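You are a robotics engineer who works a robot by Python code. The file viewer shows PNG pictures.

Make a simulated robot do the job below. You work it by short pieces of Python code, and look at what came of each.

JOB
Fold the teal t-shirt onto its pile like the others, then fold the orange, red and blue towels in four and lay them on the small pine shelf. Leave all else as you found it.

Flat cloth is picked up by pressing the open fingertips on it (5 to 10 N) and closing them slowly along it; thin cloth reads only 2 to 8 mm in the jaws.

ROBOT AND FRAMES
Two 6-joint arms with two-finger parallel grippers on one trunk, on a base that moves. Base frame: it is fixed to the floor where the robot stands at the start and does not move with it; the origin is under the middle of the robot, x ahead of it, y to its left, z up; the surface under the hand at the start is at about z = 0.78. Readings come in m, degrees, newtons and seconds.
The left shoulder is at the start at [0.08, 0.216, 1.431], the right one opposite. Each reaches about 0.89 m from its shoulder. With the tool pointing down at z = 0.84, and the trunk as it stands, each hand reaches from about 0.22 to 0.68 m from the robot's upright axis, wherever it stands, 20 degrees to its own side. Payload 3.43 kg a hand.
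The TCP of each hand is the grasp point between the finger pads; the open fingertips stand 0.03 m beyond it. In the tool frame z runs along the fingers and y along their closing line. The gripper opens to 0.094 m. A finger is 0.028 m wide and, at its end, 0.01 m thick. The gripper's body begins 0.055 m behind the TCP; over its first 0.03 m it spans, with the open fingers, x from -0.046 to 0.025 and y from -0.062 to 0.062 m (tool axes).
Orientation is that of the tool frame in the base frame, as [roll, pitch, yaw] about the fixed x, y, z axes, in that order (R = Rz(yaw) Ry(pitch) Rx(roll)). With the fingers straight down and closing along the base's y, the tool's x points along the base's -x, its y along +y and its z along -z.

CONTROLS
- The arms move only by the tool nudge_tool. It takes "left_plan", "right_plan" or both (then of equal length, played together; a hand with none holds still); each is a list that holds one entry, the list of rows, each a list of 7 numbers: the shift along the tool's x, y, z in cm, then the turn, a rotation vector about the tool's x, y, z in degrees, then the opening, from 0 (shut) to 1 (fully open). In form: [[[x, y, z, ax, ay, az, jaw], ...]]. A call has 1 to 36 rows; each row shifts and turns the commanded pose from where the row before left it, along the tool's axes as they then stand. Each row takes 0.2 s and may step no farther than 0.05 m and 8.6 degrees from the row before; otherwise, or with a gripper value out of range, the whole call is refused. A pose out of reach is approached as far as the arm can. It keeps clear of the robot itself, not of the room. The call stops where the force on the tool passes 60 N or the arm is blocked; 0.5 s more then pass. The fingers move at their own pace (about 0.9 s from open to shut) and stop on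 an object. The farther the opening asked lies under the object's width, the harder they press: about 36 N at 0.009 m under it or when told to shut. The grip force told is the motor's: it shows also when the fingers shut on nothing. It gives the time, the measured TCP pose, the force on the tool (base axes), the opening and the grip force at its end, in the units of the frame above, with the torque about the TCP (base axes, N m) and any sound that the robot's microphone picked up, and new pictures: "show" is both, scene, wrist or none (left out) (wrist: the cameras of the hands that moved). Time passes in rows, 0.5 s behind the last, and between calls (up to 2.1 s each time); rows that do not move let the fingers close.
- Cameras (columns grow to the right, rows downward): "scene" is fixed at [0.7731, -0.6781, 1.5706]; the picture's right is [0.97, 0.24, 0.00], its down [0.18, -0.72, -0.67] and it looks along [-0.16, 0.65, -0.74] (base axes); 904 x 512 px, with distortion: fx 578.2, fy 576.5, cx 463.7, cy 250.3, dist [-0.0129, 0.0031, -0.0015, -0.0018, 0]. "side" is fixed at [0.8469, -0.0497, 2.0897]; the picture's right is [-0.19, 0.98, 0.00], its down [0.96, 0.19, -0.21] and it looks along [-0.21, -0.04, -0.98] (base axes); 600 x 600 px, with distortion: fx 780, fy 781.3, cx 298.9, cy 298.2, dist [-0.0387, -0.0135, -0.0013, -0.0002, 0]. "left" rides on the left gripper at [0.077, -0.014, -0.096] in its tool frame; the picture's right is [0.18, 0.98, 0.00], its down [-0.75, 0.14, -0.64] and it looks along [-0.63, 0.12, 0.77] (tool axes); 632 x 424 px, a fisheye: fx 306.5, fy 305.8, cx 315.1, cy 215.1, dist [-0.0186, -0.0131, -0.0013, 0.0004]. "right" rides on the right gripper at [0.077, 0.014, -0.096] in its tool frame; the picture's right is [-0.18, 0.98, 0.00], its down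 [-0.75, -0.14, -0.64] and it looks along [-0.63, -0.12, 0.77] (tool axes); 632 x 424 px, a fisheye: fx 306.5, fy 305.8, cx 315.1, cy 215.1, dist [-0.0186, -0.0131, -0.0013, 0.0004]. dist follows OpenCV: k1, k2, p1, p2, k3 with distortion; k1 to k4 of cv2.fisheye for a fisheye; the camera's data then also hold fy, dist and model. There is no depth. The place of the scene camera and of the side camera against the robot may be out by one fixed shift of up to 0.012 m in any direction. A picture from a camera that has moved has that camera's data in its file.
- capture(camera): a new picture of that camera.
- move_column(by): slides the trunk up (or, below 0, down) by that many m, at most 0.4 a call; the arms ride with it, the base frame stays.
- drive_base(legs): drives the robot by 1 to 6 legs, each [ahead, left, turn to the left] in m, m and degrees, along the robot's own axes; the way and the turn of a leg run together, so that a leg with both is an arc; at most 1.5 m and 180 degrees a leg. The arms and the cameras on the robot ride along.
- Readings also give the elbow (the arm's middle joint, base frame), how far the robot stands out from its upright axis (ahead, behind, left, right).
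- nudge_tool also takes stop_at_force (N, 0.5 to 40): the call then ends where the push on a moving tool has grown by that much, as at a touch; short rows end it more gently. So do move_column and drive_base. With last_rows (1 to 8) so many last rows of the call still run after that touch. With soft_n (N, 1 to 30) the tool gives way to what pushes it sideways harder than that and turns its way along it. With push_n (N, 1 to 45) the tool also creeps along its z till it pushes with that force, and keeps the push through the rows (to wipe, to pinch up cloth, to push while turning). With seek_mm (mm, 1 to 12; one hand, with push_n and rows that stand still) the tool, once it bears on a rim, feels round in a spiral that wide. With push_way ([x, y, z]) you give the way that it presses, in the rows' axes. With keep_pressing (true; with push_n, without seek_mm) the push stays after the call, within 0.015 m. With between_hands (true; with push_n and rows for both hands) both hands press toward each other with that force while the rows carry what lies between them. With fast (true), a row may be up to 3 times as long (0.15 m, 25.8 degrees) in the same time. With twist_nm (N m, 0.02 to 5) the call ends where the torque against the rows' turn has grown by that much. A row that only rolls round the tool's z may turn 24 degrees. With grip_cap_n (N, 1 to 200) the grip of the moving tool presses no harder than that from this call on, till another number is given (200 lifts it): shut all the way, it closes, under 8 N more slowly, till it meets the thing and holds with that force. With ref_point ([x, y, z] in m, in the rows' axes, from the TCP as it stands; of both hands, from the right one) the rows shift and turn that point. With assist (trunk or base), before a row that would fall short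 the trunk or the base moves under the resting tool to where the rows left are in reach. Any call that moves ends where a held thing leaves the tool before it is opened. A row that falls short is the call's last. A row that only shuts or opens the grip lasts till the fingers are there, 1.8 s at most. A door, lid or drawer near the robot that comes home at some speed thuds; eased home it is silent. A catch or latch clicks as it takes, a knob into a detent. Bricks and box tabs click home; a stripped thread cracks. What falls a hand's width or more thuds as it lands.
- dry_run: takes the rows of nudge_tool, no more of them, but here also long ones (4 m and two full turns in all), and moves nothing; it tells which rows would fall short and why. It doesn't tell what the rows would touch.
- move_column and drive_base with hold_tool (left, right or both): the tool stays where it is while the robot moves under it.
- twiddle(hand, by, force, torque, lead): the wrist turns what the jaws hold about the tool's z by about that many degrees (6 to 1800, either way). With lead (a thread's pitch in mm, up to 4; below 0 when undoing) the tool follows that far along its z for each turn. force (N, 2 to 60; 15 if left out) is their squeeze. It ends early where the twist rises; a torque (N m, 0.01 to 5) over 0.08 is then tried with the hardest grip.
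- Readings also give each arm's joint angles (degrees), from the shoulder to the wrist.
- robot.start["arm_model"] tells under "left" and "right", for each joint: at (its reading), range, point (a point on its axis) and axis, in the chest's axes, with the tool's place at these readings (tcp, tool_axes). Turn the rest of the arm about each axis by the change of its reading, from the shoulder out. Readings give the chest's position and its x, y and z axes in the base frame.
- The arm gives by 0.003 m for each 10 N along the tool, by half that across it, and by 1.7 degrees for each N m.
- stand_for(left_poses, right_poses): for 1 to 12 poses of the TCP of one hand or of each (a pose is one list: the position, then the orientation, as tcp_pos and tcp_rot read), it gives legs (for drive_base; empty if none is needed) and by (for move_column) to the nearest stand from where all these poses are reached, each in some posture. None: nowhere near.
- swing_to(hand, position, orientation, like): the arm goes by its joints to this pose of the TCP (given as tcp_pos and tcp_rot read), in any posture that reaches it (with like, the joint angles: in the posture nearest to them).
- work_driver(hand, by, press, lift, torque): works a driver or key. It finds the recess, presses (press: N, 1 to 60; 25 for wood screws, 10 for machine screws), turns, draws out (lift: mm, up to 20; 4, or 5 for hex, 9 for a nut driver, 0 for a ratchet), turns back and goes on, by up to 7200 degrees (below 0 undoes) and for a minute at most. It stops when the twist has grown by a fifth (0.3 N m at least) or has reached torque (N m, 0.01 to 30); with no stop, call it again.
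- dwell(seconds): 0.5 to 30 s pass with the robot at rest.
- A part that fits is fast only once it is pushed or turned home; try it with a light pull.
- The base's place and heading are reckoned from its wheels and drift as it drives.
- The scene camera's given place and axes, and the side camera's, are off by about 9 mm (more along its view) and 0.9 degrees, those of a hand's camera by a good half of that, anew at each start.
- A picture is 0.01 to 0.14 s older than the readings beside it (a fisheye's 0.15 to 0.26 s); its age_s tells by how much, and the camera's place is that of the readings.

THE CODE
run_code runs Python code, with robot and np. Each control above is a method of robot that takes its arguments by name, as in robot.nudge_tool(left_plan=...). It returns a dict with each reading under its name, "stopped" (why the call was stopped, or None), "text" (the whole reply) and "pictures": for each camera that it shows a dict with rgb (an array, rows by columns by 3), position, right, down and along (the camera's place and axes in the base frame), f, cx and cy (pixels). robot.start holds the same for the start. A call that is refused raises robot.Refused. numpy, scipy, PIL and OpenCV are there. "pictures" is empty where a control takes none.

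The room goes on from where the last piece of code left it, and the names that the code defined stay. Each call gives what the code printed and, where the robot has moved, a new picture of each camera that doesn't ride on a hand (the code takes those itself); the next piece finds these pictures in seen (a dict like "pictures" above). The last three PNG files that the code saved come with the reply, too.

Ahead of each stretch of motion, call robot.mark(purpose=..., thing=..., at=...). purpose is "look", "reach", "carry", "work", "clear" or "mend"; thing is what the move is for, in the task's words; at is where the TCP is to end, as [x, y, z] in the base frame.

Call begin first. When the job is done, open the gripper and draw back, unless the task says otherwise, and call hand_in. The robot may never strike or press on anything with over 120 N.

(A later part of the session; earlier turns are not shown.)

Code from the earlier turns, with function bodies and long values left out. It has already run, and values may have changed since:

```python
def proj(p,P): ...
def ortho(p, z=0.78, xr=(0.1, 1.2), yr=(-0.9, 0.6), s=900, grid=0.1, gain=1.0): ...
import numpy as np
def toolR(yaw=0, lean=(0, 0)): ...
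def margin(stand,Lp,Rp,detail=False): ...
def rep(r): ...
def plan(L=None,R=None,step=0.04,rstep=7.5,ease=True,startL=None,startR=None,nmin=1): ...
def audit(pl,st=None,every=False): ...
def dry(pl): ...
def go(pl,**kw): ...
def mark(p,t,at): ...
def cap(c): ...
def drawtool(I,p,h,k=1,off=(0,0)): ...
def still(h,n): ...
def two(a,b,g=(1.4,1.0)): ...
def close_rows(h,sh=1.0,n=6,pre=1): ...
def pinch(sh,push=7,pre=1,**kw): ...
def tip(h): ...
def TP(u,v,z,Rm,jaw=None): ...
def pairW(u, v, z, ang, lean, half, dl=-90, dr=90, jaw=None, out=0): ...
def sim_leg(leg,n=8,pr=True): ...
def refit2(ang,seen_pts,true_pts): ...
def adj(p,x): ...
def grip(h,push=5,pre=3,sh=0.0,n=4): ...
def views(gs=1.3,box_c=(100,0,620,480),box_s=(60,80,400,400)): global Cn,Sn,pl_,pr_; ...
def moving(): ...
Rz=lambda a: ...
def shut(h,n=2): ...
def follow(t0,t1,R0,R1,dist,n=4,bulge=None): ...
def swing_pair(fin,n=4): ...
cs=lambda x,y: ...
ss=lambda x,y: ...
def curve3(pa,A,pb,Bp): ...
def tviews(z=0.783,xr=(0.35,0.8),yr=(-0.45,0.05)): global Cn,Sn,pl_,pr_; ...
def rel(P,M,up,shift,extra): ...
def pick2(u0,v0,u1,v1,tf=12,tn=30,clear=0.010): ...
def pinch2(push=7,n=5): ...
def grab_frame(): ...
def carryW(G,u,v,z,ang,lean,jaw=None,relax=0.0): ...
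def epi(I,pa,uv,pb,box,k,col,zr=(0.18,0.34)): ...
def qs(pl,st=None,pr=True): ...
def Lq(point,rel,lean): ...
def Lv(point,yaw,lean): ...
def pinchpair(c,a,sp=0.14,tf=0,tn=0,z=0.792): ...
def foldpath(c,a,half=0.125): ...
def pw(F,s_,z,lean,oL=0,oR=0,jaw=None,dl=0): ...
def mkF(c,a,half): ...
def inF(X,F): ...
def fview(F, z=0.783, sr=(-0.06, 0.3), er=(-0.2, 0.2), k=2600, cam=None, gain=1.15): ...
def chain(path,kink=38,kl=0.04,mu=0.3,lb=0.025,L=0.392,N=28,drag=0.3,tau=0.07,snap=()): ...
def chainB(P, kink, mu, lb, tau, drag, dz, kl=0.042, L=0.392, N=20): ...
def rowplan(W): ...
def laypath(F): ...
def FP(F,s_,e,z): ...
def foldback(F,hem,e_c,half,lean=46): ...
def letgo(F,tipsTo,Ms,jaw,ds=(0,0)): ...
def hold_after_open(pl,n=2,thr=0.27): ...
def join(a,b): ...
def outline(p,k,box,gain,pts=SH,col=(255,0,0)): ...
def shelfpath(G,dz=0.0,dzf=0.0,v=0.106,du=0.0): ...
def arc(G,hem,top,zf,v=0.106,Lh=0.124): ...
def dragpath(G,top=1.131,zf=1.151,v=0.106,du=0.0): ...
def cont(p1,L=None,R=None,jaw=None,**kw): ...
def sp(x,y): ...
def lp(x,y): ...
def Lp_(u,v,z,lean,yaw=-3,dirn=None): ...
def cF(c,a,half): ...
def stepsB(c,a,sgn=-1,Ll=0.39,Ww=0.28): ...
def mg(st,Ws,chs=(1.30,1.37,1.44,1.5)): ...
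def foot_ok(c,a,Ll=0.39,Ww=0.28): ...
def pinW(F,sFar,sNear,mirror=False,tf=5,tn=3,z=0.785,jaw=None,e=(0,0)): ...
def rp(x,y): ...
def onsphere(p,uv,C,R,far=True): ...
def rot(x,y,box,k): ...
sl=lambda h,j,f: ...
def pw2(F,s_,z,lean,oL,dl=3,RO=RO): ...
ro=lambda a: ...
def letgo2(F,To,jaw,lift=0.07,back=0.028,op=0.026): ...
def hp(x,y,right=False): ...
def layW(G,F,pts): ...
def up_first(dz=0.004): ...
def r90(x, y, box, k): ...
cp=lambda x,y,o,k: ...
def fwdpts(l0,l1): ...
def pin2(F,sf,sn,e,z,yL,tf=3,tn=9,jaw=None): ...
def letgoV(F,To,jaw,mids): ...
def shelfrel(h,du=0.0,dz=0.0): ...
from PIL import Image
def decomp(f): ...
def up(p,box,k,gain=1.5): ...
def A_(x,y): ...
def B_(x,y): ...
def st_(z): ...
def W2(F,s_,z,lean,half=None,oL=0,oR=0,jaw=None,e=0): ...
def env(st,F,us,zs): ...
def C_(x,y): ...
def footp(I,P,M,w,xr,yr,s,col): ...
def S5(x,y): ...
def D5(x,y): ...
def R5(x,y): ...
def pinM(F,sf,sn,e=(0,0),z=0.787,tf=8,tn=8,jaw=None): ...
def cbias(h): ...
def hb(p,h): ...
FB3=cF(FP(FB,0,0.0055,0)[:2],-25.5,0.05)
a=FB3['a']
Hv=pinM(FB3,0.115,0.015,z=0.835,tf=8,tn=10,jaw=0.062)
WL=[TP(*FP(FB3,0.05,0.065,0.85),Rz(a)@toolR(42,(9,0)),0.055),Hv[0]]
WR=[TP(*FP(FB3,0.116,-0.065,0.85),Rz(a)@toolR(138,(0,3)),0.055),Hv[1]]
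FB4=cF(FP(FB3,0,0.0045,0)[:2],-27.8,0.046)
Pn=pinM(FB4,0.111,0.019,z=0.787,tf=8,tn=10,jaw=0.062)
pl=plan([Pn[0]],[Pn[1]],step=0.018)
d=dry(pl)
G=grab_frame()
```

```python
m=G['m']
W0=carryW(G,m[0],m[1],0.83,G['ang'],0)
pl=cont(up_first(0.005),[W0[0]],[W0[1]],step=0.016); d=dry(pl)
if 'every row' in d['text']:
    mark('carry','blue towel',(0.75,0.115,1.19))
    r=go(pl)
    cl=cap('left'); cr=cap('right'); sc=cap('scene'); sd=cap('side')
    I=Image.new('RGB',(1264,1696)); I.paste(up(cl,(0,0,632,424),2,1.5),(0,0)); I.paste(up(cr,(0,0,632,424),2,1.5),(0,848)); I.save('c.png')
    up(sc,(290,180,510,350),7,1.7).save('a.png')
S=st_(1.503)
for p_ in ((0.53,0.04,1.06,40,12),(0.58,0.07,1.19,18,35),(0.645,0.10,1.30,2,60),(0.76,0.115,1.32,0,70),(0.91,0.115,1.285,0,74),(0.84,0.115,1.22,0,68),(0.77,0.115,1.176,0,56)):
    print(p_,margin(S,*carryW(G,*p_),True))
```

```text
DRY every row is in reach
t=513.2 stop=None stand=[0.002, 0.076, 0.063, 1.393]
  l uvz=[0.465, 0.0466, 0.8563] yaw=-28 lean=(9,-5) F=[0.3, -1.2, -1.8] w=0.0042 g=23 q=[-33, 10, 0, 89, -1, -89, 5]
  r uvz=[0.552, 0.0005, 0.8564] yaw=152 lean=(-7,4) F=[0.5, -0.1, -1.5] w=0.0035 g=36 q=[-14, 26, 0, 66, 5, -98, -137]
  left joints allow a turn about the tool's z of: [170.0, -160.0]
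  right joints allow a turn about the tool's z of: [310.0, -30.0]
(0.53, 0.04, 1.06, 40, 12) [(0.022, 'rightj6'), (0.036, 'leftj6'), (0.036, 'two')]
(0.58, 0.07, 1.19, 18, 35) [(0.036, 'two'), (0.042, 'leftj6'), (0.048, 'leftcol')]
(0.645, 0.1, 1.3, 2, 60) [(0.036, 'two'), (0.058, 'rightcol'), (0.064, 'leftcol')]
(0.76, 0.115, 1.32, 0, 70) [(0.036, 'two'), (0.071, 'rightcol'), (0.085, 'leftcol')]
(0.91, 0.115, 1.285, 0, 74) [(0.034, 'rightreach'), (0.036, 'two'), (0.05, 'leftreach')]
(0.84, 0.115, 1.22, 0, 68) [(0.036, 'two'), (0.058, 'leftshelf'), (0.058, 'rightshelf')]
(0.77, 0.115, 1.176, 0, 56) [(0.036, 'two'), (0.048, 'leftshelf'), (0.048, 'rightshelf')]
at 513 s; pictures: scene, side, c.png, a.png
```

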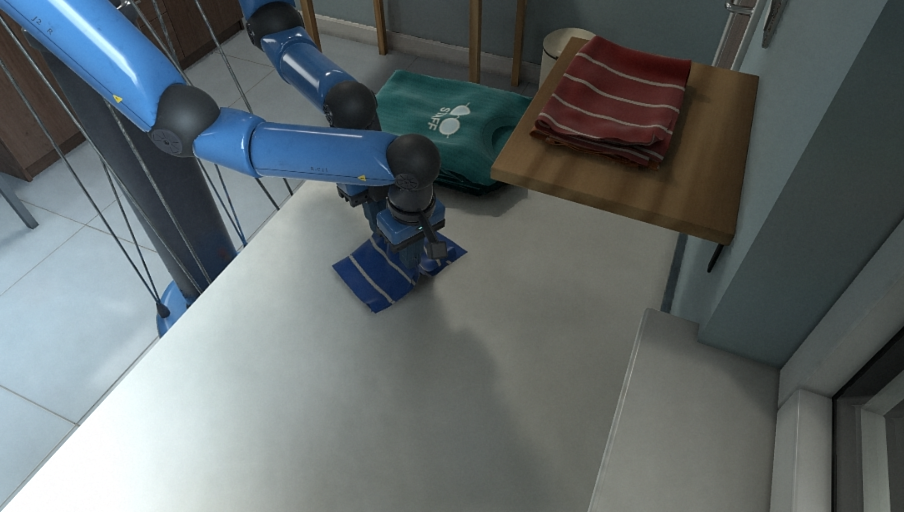

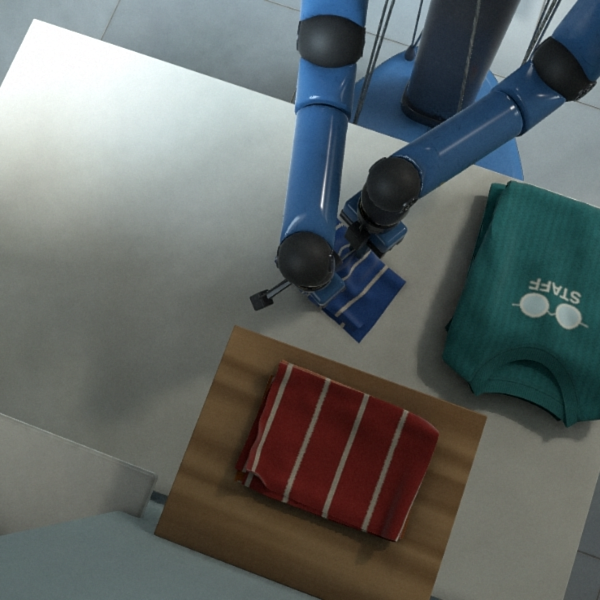

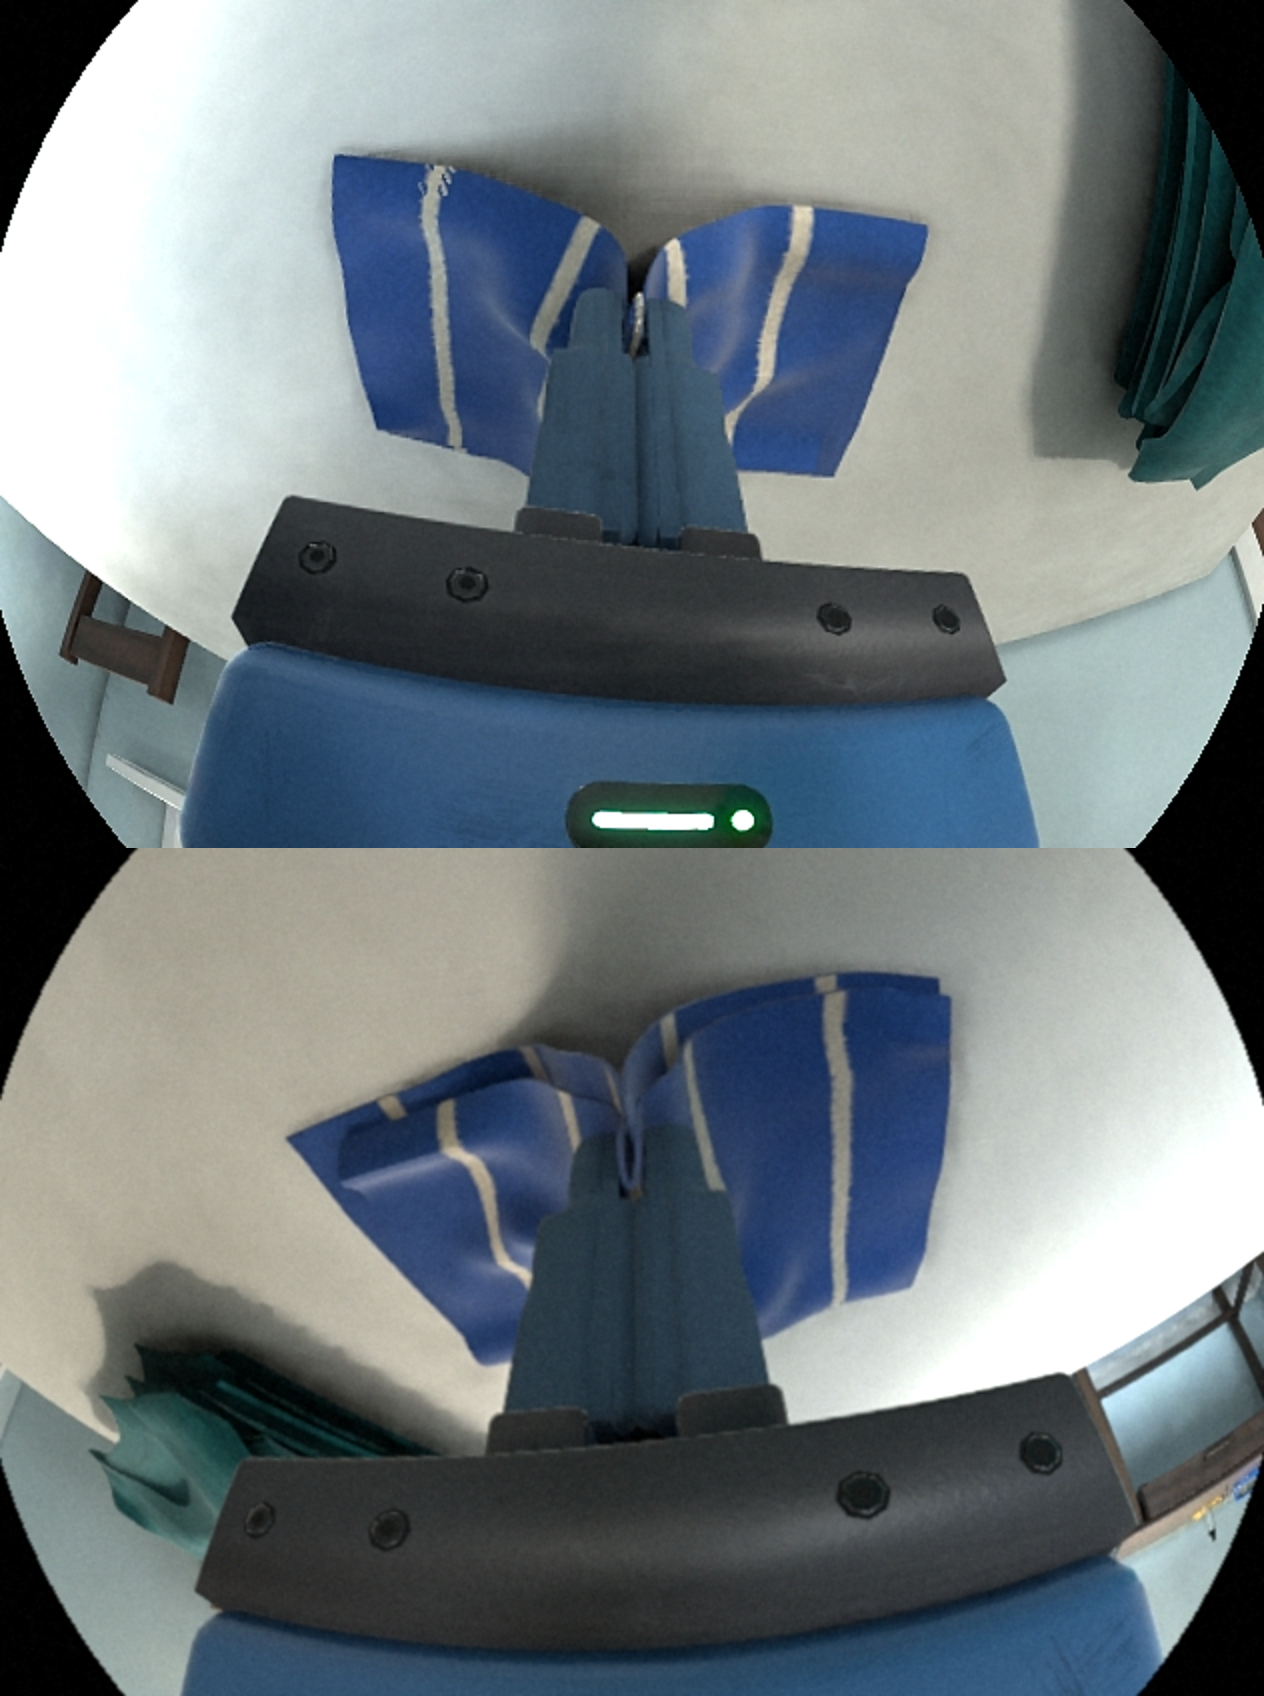

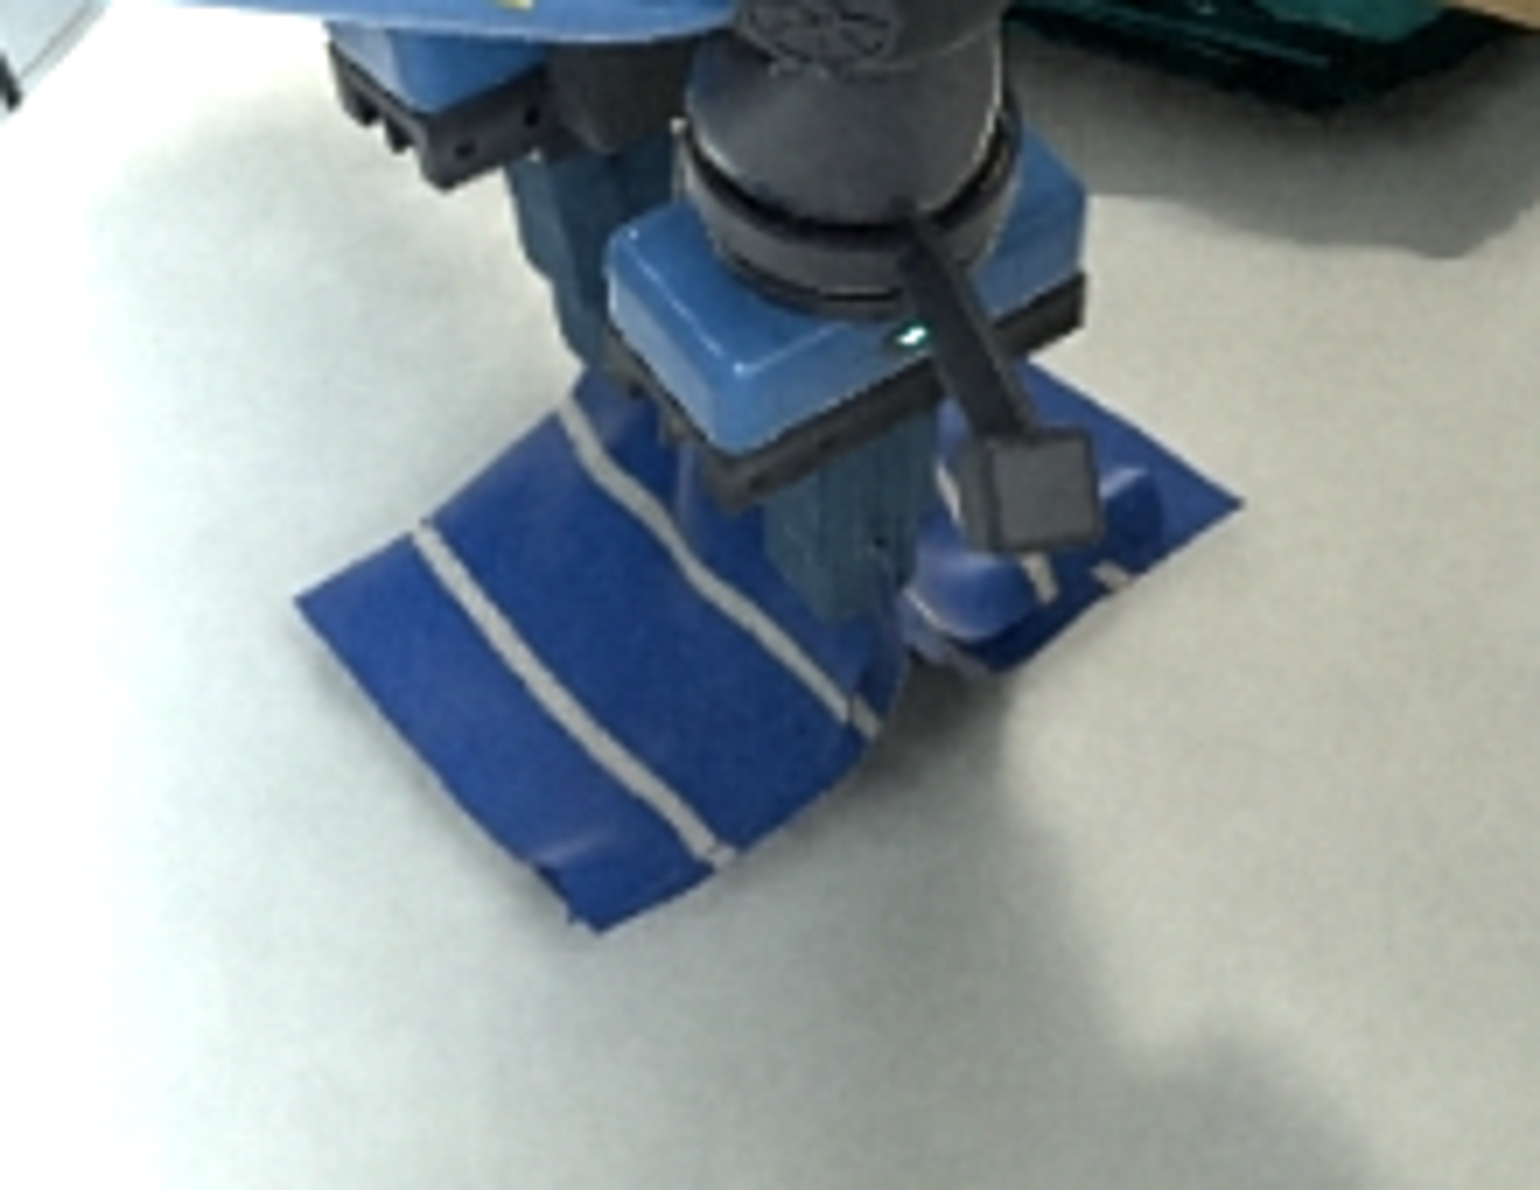

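```python
r=rep(robot.move_column(by=0.11))
cl=cap('left'); cr=cap('right'); sc=cap('scene'); sd=cap('side')
I=Image.new('RGB',(1264,1696)); I.paste(up(cl,(0,0,632,424),2,1.5),(0,0)); I.paste(up(cr,(0,0,632,424),2,1.5),(0,848)); I.save('c.png')
up(sc,(320,160,480,310),8,1.7).save('a.png'); print(tip('left'),tip('right'))
```

```text
t=515.1 stop=None stand=[0.003, 0.076, 0.063, 1.503]
  l uvz=[0.4658, 0.0463, 0.9647] yaw=-28 lean=(9,-5) F=[0.4, 0.1, -0.3] w=0.0042 g=22 q=[-33, 10, 0, 89, -1, -89, 5]
  r uvz=[0.5528, 0.0009, 0.9658] yaw=152 lean=(-7,4) F=[1.5, 1.0, -1.8] w=0.0035 g=35 q=[-14, 26, 0, 66, 5, -98, -137]
[0.47046865 0.04369725 0.93518363] [0.54916885 0.00274644 0.93608476]
at 515 s; pictures: scene, side, c.png, a.png
```

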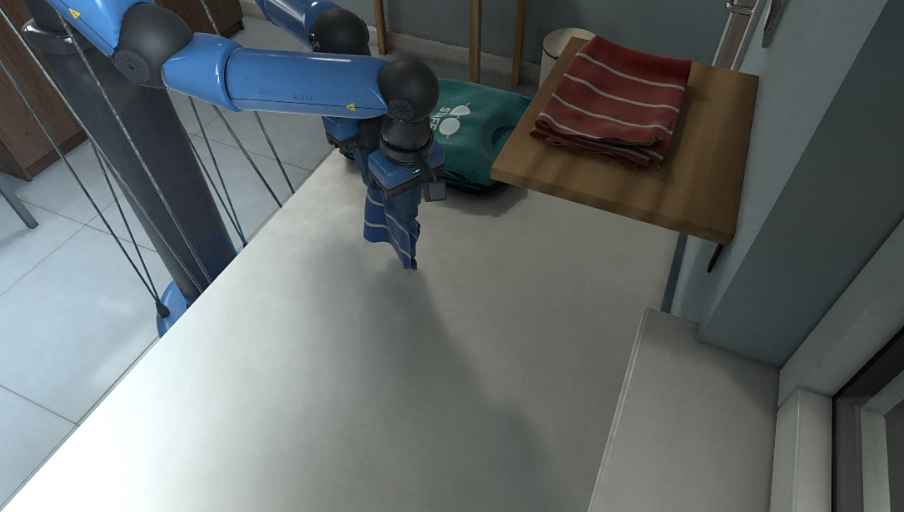

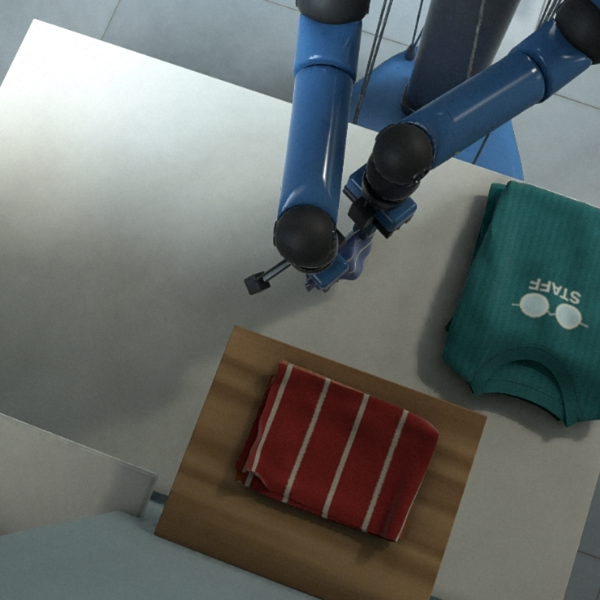

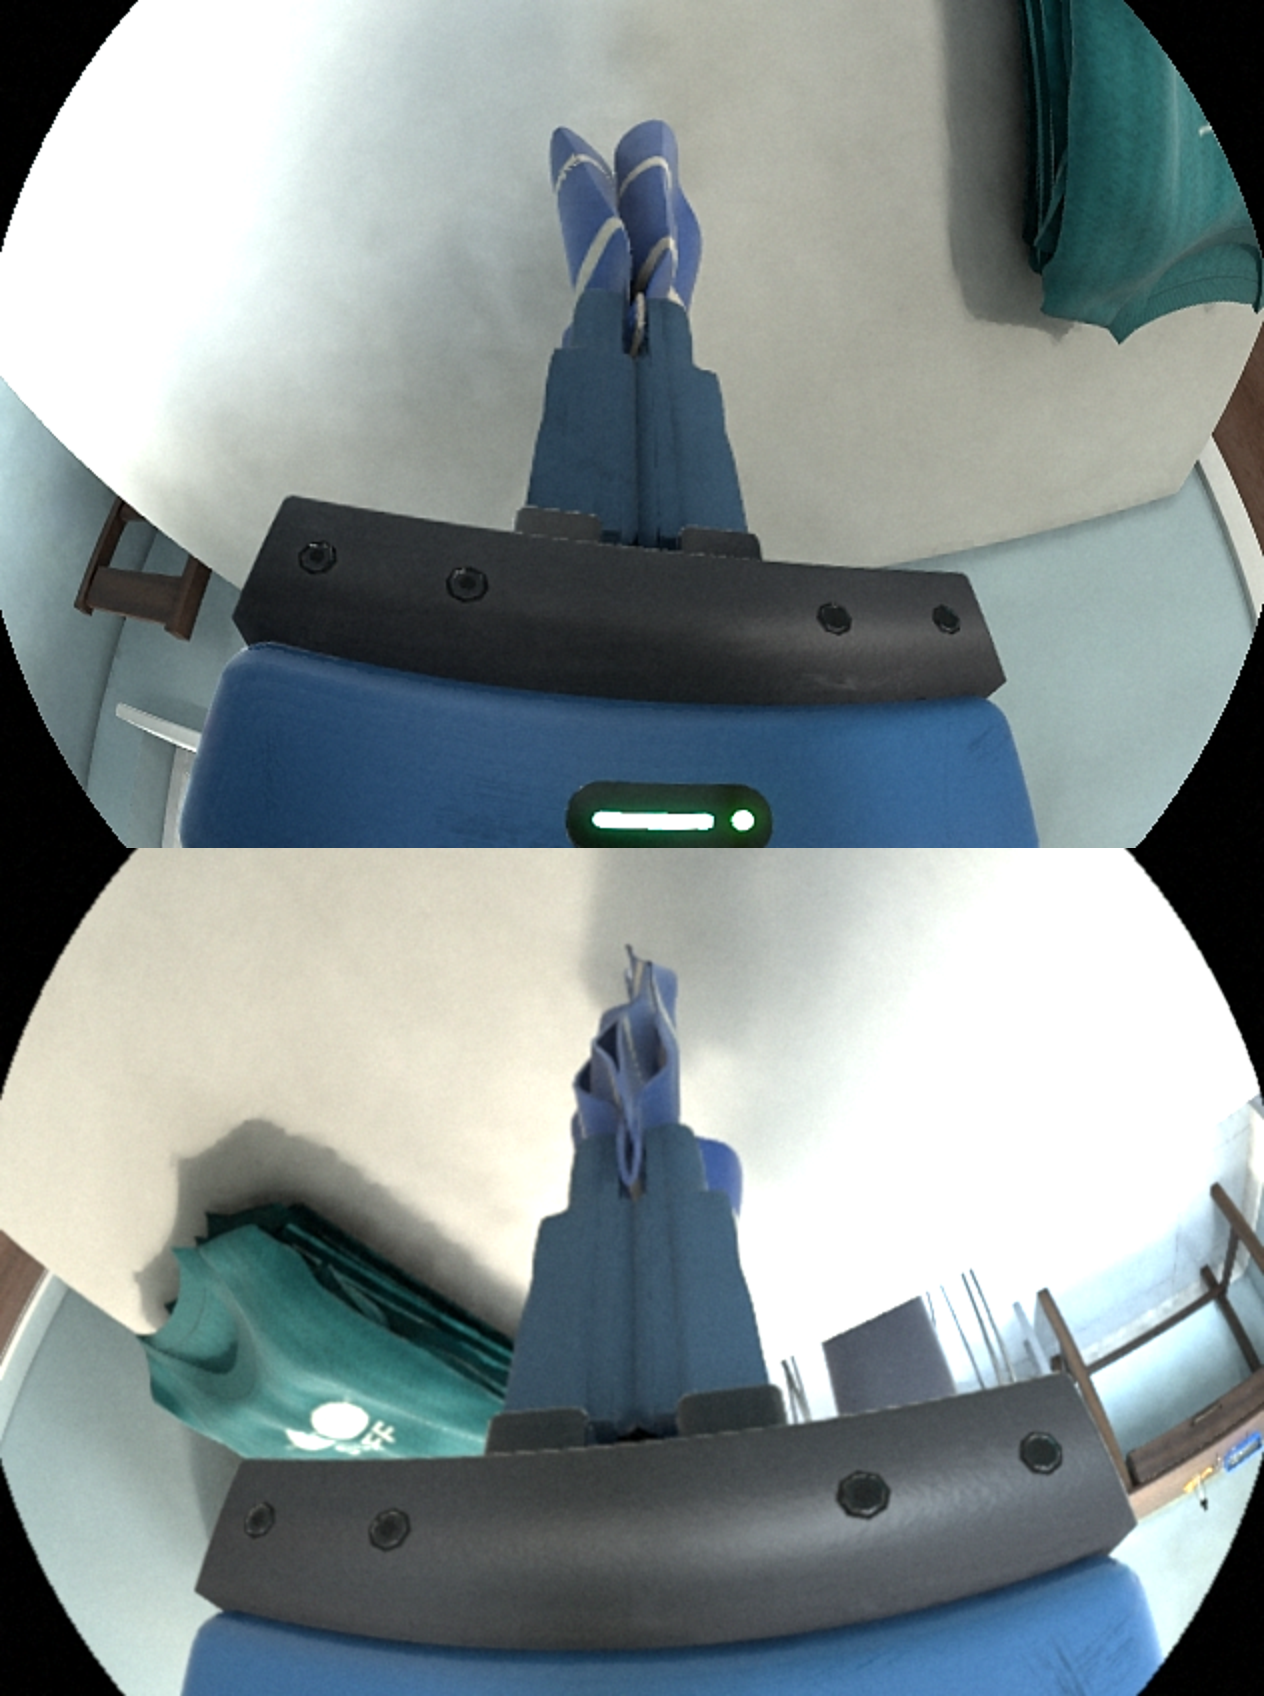

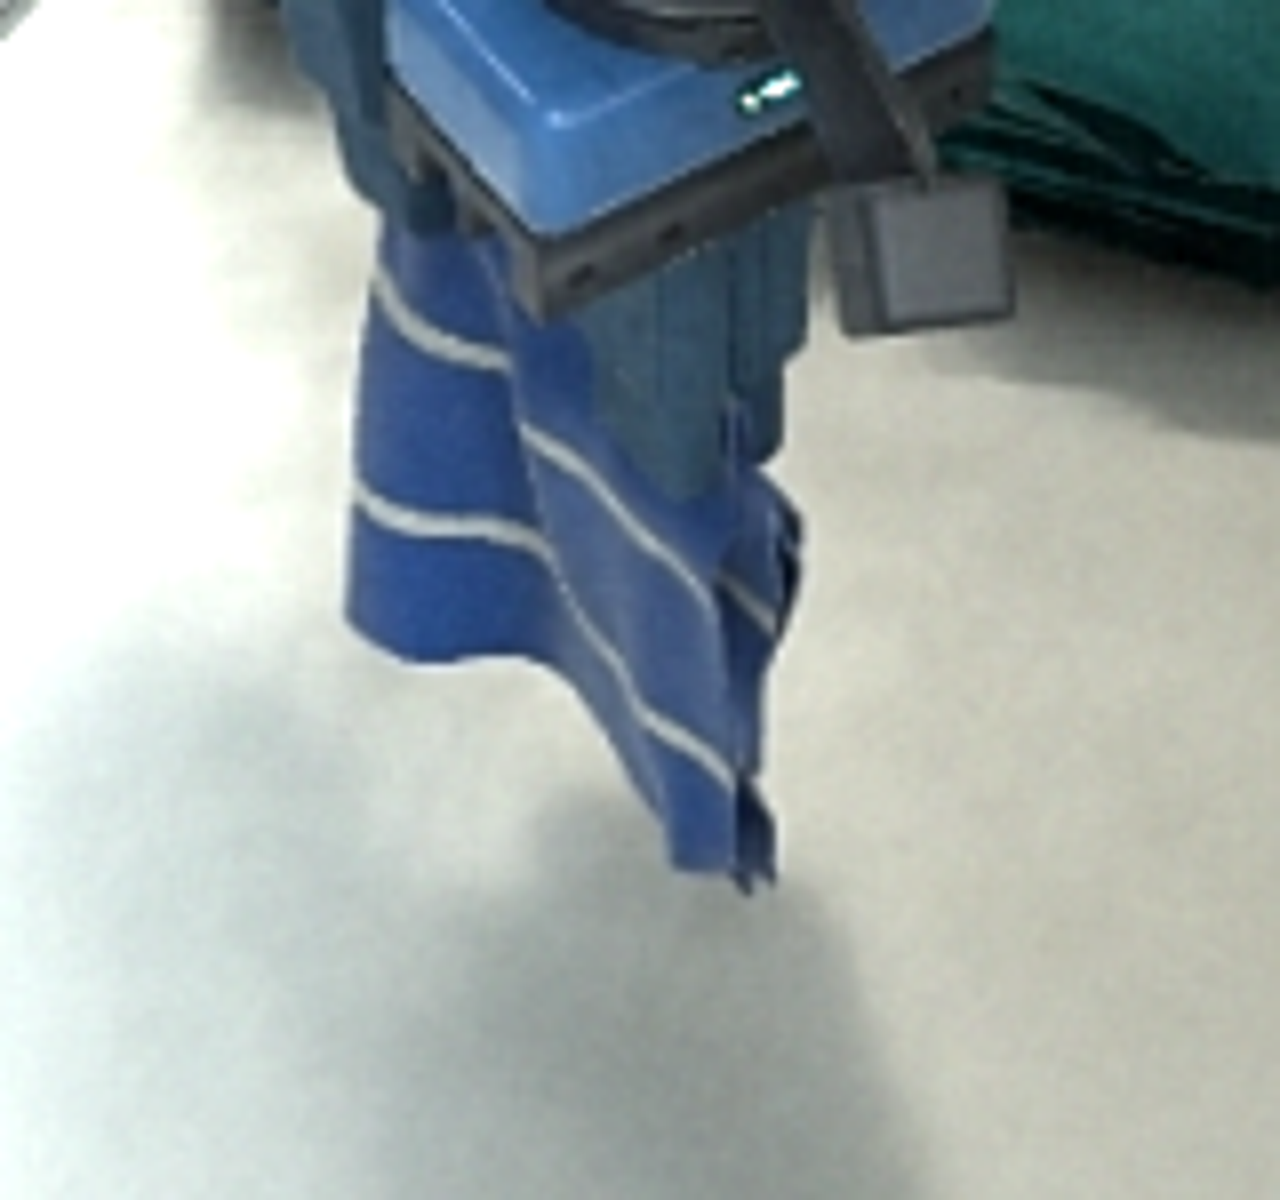

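```python
from scipy import ndimage as ndi
def stripeimg(p):
    a=p['rgb'].astype(float); return a[...,1]-ndi.gaussian_filter(a[...,1],4)
Ssc=stripeimg(sc); Ssd=stripeimg(sd)
def samp(S,p,X): uv=proj(p,X); return ndi.map_coordinates(S,[uv[...,1],uv[...,0]],order=1)
for v0 in (0.075,0.125,0.172):
    out=[]
    for u in np.arange(0.74,0.885,0.015):
        V,Z=np.meshgrid(np.arange(v0-0.022,v0+0.022,0.0005),np.arange(1.135,1.19,0.0005))
        Xg=np.stack([np.full_like(V,u),V,Z],-1)
        sco=np.maximum(samp(Ssc,sc,Xg),0)*np.maximum(samp(Ssd,sd,Xg),0); i=np.unravel_index(np.argmax(sco),sco.shape)
        out.append('%.3f:%.3f/%.3f'%(u,V[i],Z[i]))
    print(' '.join(out))
o1=ortho(sd,1.155,(0.68,0.99),(-0.08,0.30),2400,0.05,1.6); o2=ortho(sc,1.155,(0.68,0.99),(-0.08,0.30),2400,0.05,1.6)
I=Image.new('RGB',(o1.width*2,o1.height)); I.paste(o1,(0,0)); I.paste(o2,(o1.width,0)); I.save('a.png')
```

```text
0.740:0.077/1.155 0.755:0.078/1.148 0.770:0.077/1.145 0.785:0.077/1.143 0.800:0.076/1.144 0.815:0.077/1.173 0.830:0.078/1.172 0.845:0.077/1.173 0.860:0.076/1.148 0.875:0.077/1.177
0.740:0.127/1.156 0.755:0.126/1.155 0.770:0.127/1.184 0.785:0.128/1.142 0.800:0.128/1.141 0.815:0.123/1.177 0.830:0.126/1.141 0.845:0.128/1.141 0.860:0.125/1.146 0.875:0.125/1.176
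0.740:0.177/1.163 0.755:0.174/1.159 0.770:0.176/1.154 0.785:0.175/1.151 0.800:0.177/1.145 0.815:0.175/1.145 0.830:0.176/1.144 0.845:0.177/1.144 0.860:0.174/1.146 0.875:0.175/1.147
at 515 s; pictures: a.png
```

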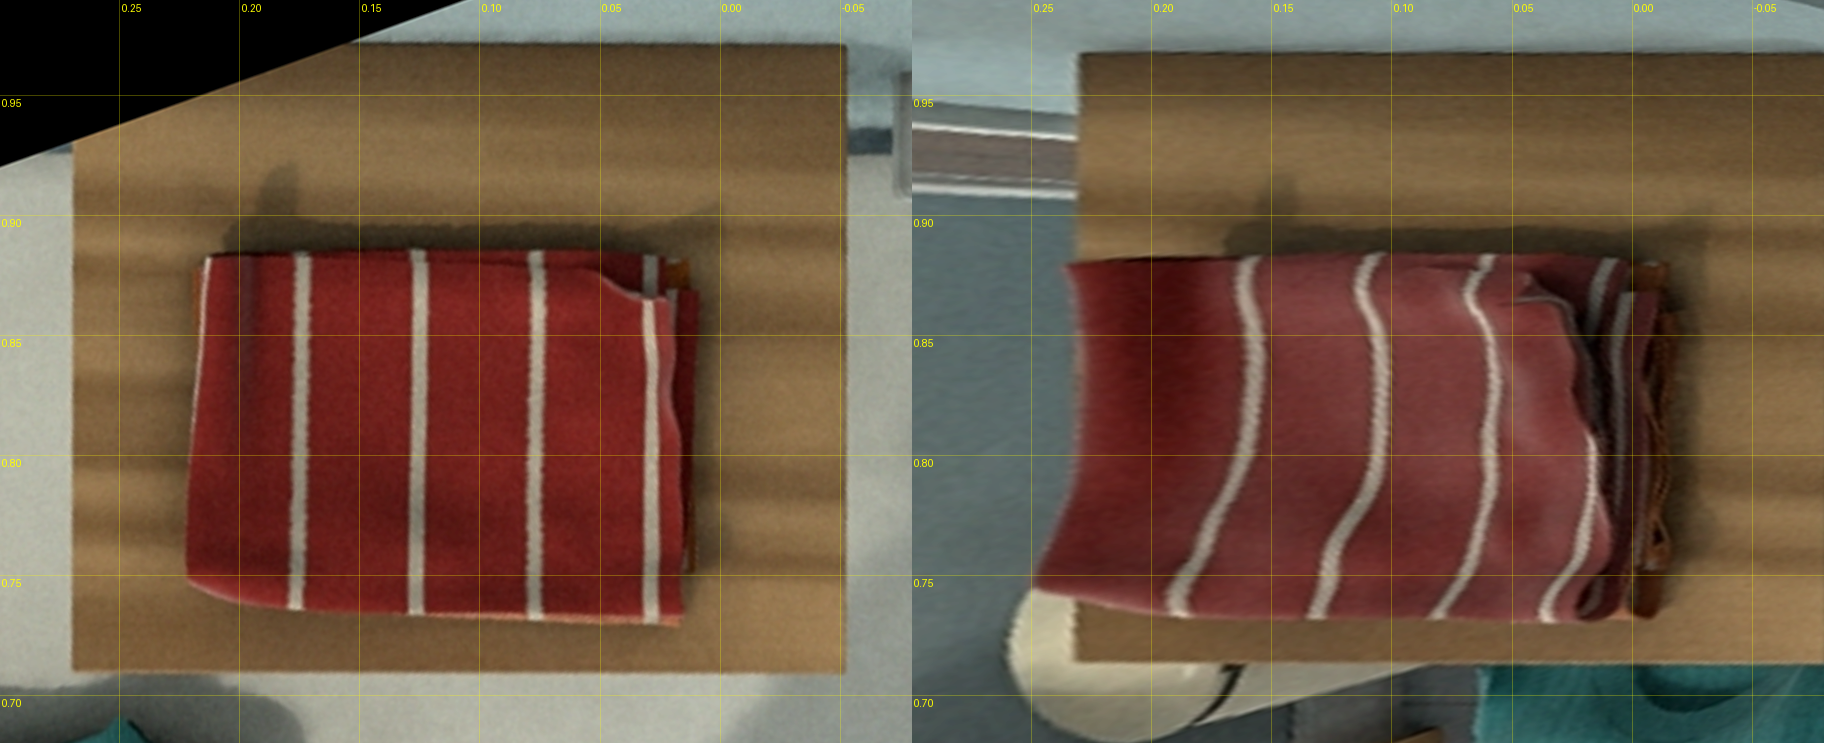

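```python
G2=dict(G); G2['loc']={'left':(np.array([0,0.0465,0]),G['loc']['left'][1]),'right':(np.array([0,-0.0465,0]),G['loc']['right'][1])}
Ws=[carryW(G2,*p_) for p_ in ((0.53,0.04,1.06,42,14),(0.58,0.07,1.19,19,37),(0.65,0.10,1.292,3,60),(0.78,0.115,1.305,0,71),(0.912,0.115,1.278,0,74))]
WL=[w[0] for w in Ws]; WR=[w[1] for w in Ws]
pl=plan(WL,WR,step=0.03,rstep=6); audit(pl); d=dry(pl)
tl=pl['left']['P']+0.03*pl['left']['M'][:,:,2]; tr=pl['right']['P']+0.03*pl['right']['M'][:,:,2]; print(np.linalg.norm(tl-tr,axis=1).round(4))
if 'every row' in d['text'] and np.linalg.norm(tl-tr,axis=1).max()<0.0945:
    mark('carry','blue towel',(0.75,0.115,1.187))
    r=go(pl)
    cl=cap('left'); cr=cap('right'); sc=cap('scene'); sd=cap('side')
    I=Image.new('RGB',(1264,1696)); I.paste(up(cl,(0,0,632,424),2,1.5),(0,0)); I.paste(up(cr,(0,0,632,424),2,1.5),(0,848)); I.save('c.png')
    up(sc,(520,0,780,200),6,1.7).save('a.png'); print(tip('left'),tip('right'))
```

```text
rows 25 tightest [((0.014, 0), 'two'), ((0.027, 5), 'rightj6'), ((0.031, 25), 'rightreach'), ((0.034, 6), 'leftj6'), ((0.04, 0), 'leftcol')]
DRY every row is in reach
[0.0887 0.0895 0.0904 0.0911 0.0919 0.0932 0.0939 0.0937 0.0933 0.0929
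 0.0929 0.0933 0.0935 0.0934 0.0932 0.093  0.0931 0.0931 0.0931 0.093
 0.093  0.093  0.093  0.093  0.093  0.093 ]
t=520.9 stop=None stand=[0.003, 0.076, 0.063, 1.503]
  l uvz=[0.8842, 0.1657, 1.2871] yaw=-93 lean=(74,-33) F=[-1.3, -5.6, -1.5] w=0.0041 g=23 q=[-8, 49, 0, 56, 5, -32, -92]
  r uvz=[0.8828, 0.0645, 1.2868] yaw=87 lean=(74,27) F=[0.4, 4.5, -1.8] w=0.0034 g=36 q=[-16, 53, 0, 49, -16, -29, -71]
  left joints allow a turn about the tool's z of: [80.0, -260.0]
  right joints allow a turn about the tool's z of: [240.0, -100.0]
[0.91251094 0.16023982 1.27873644] [0.91131071 0.06869025 1.27849196]
at 521 s; pictures: scene, side, c.png, a.png
```

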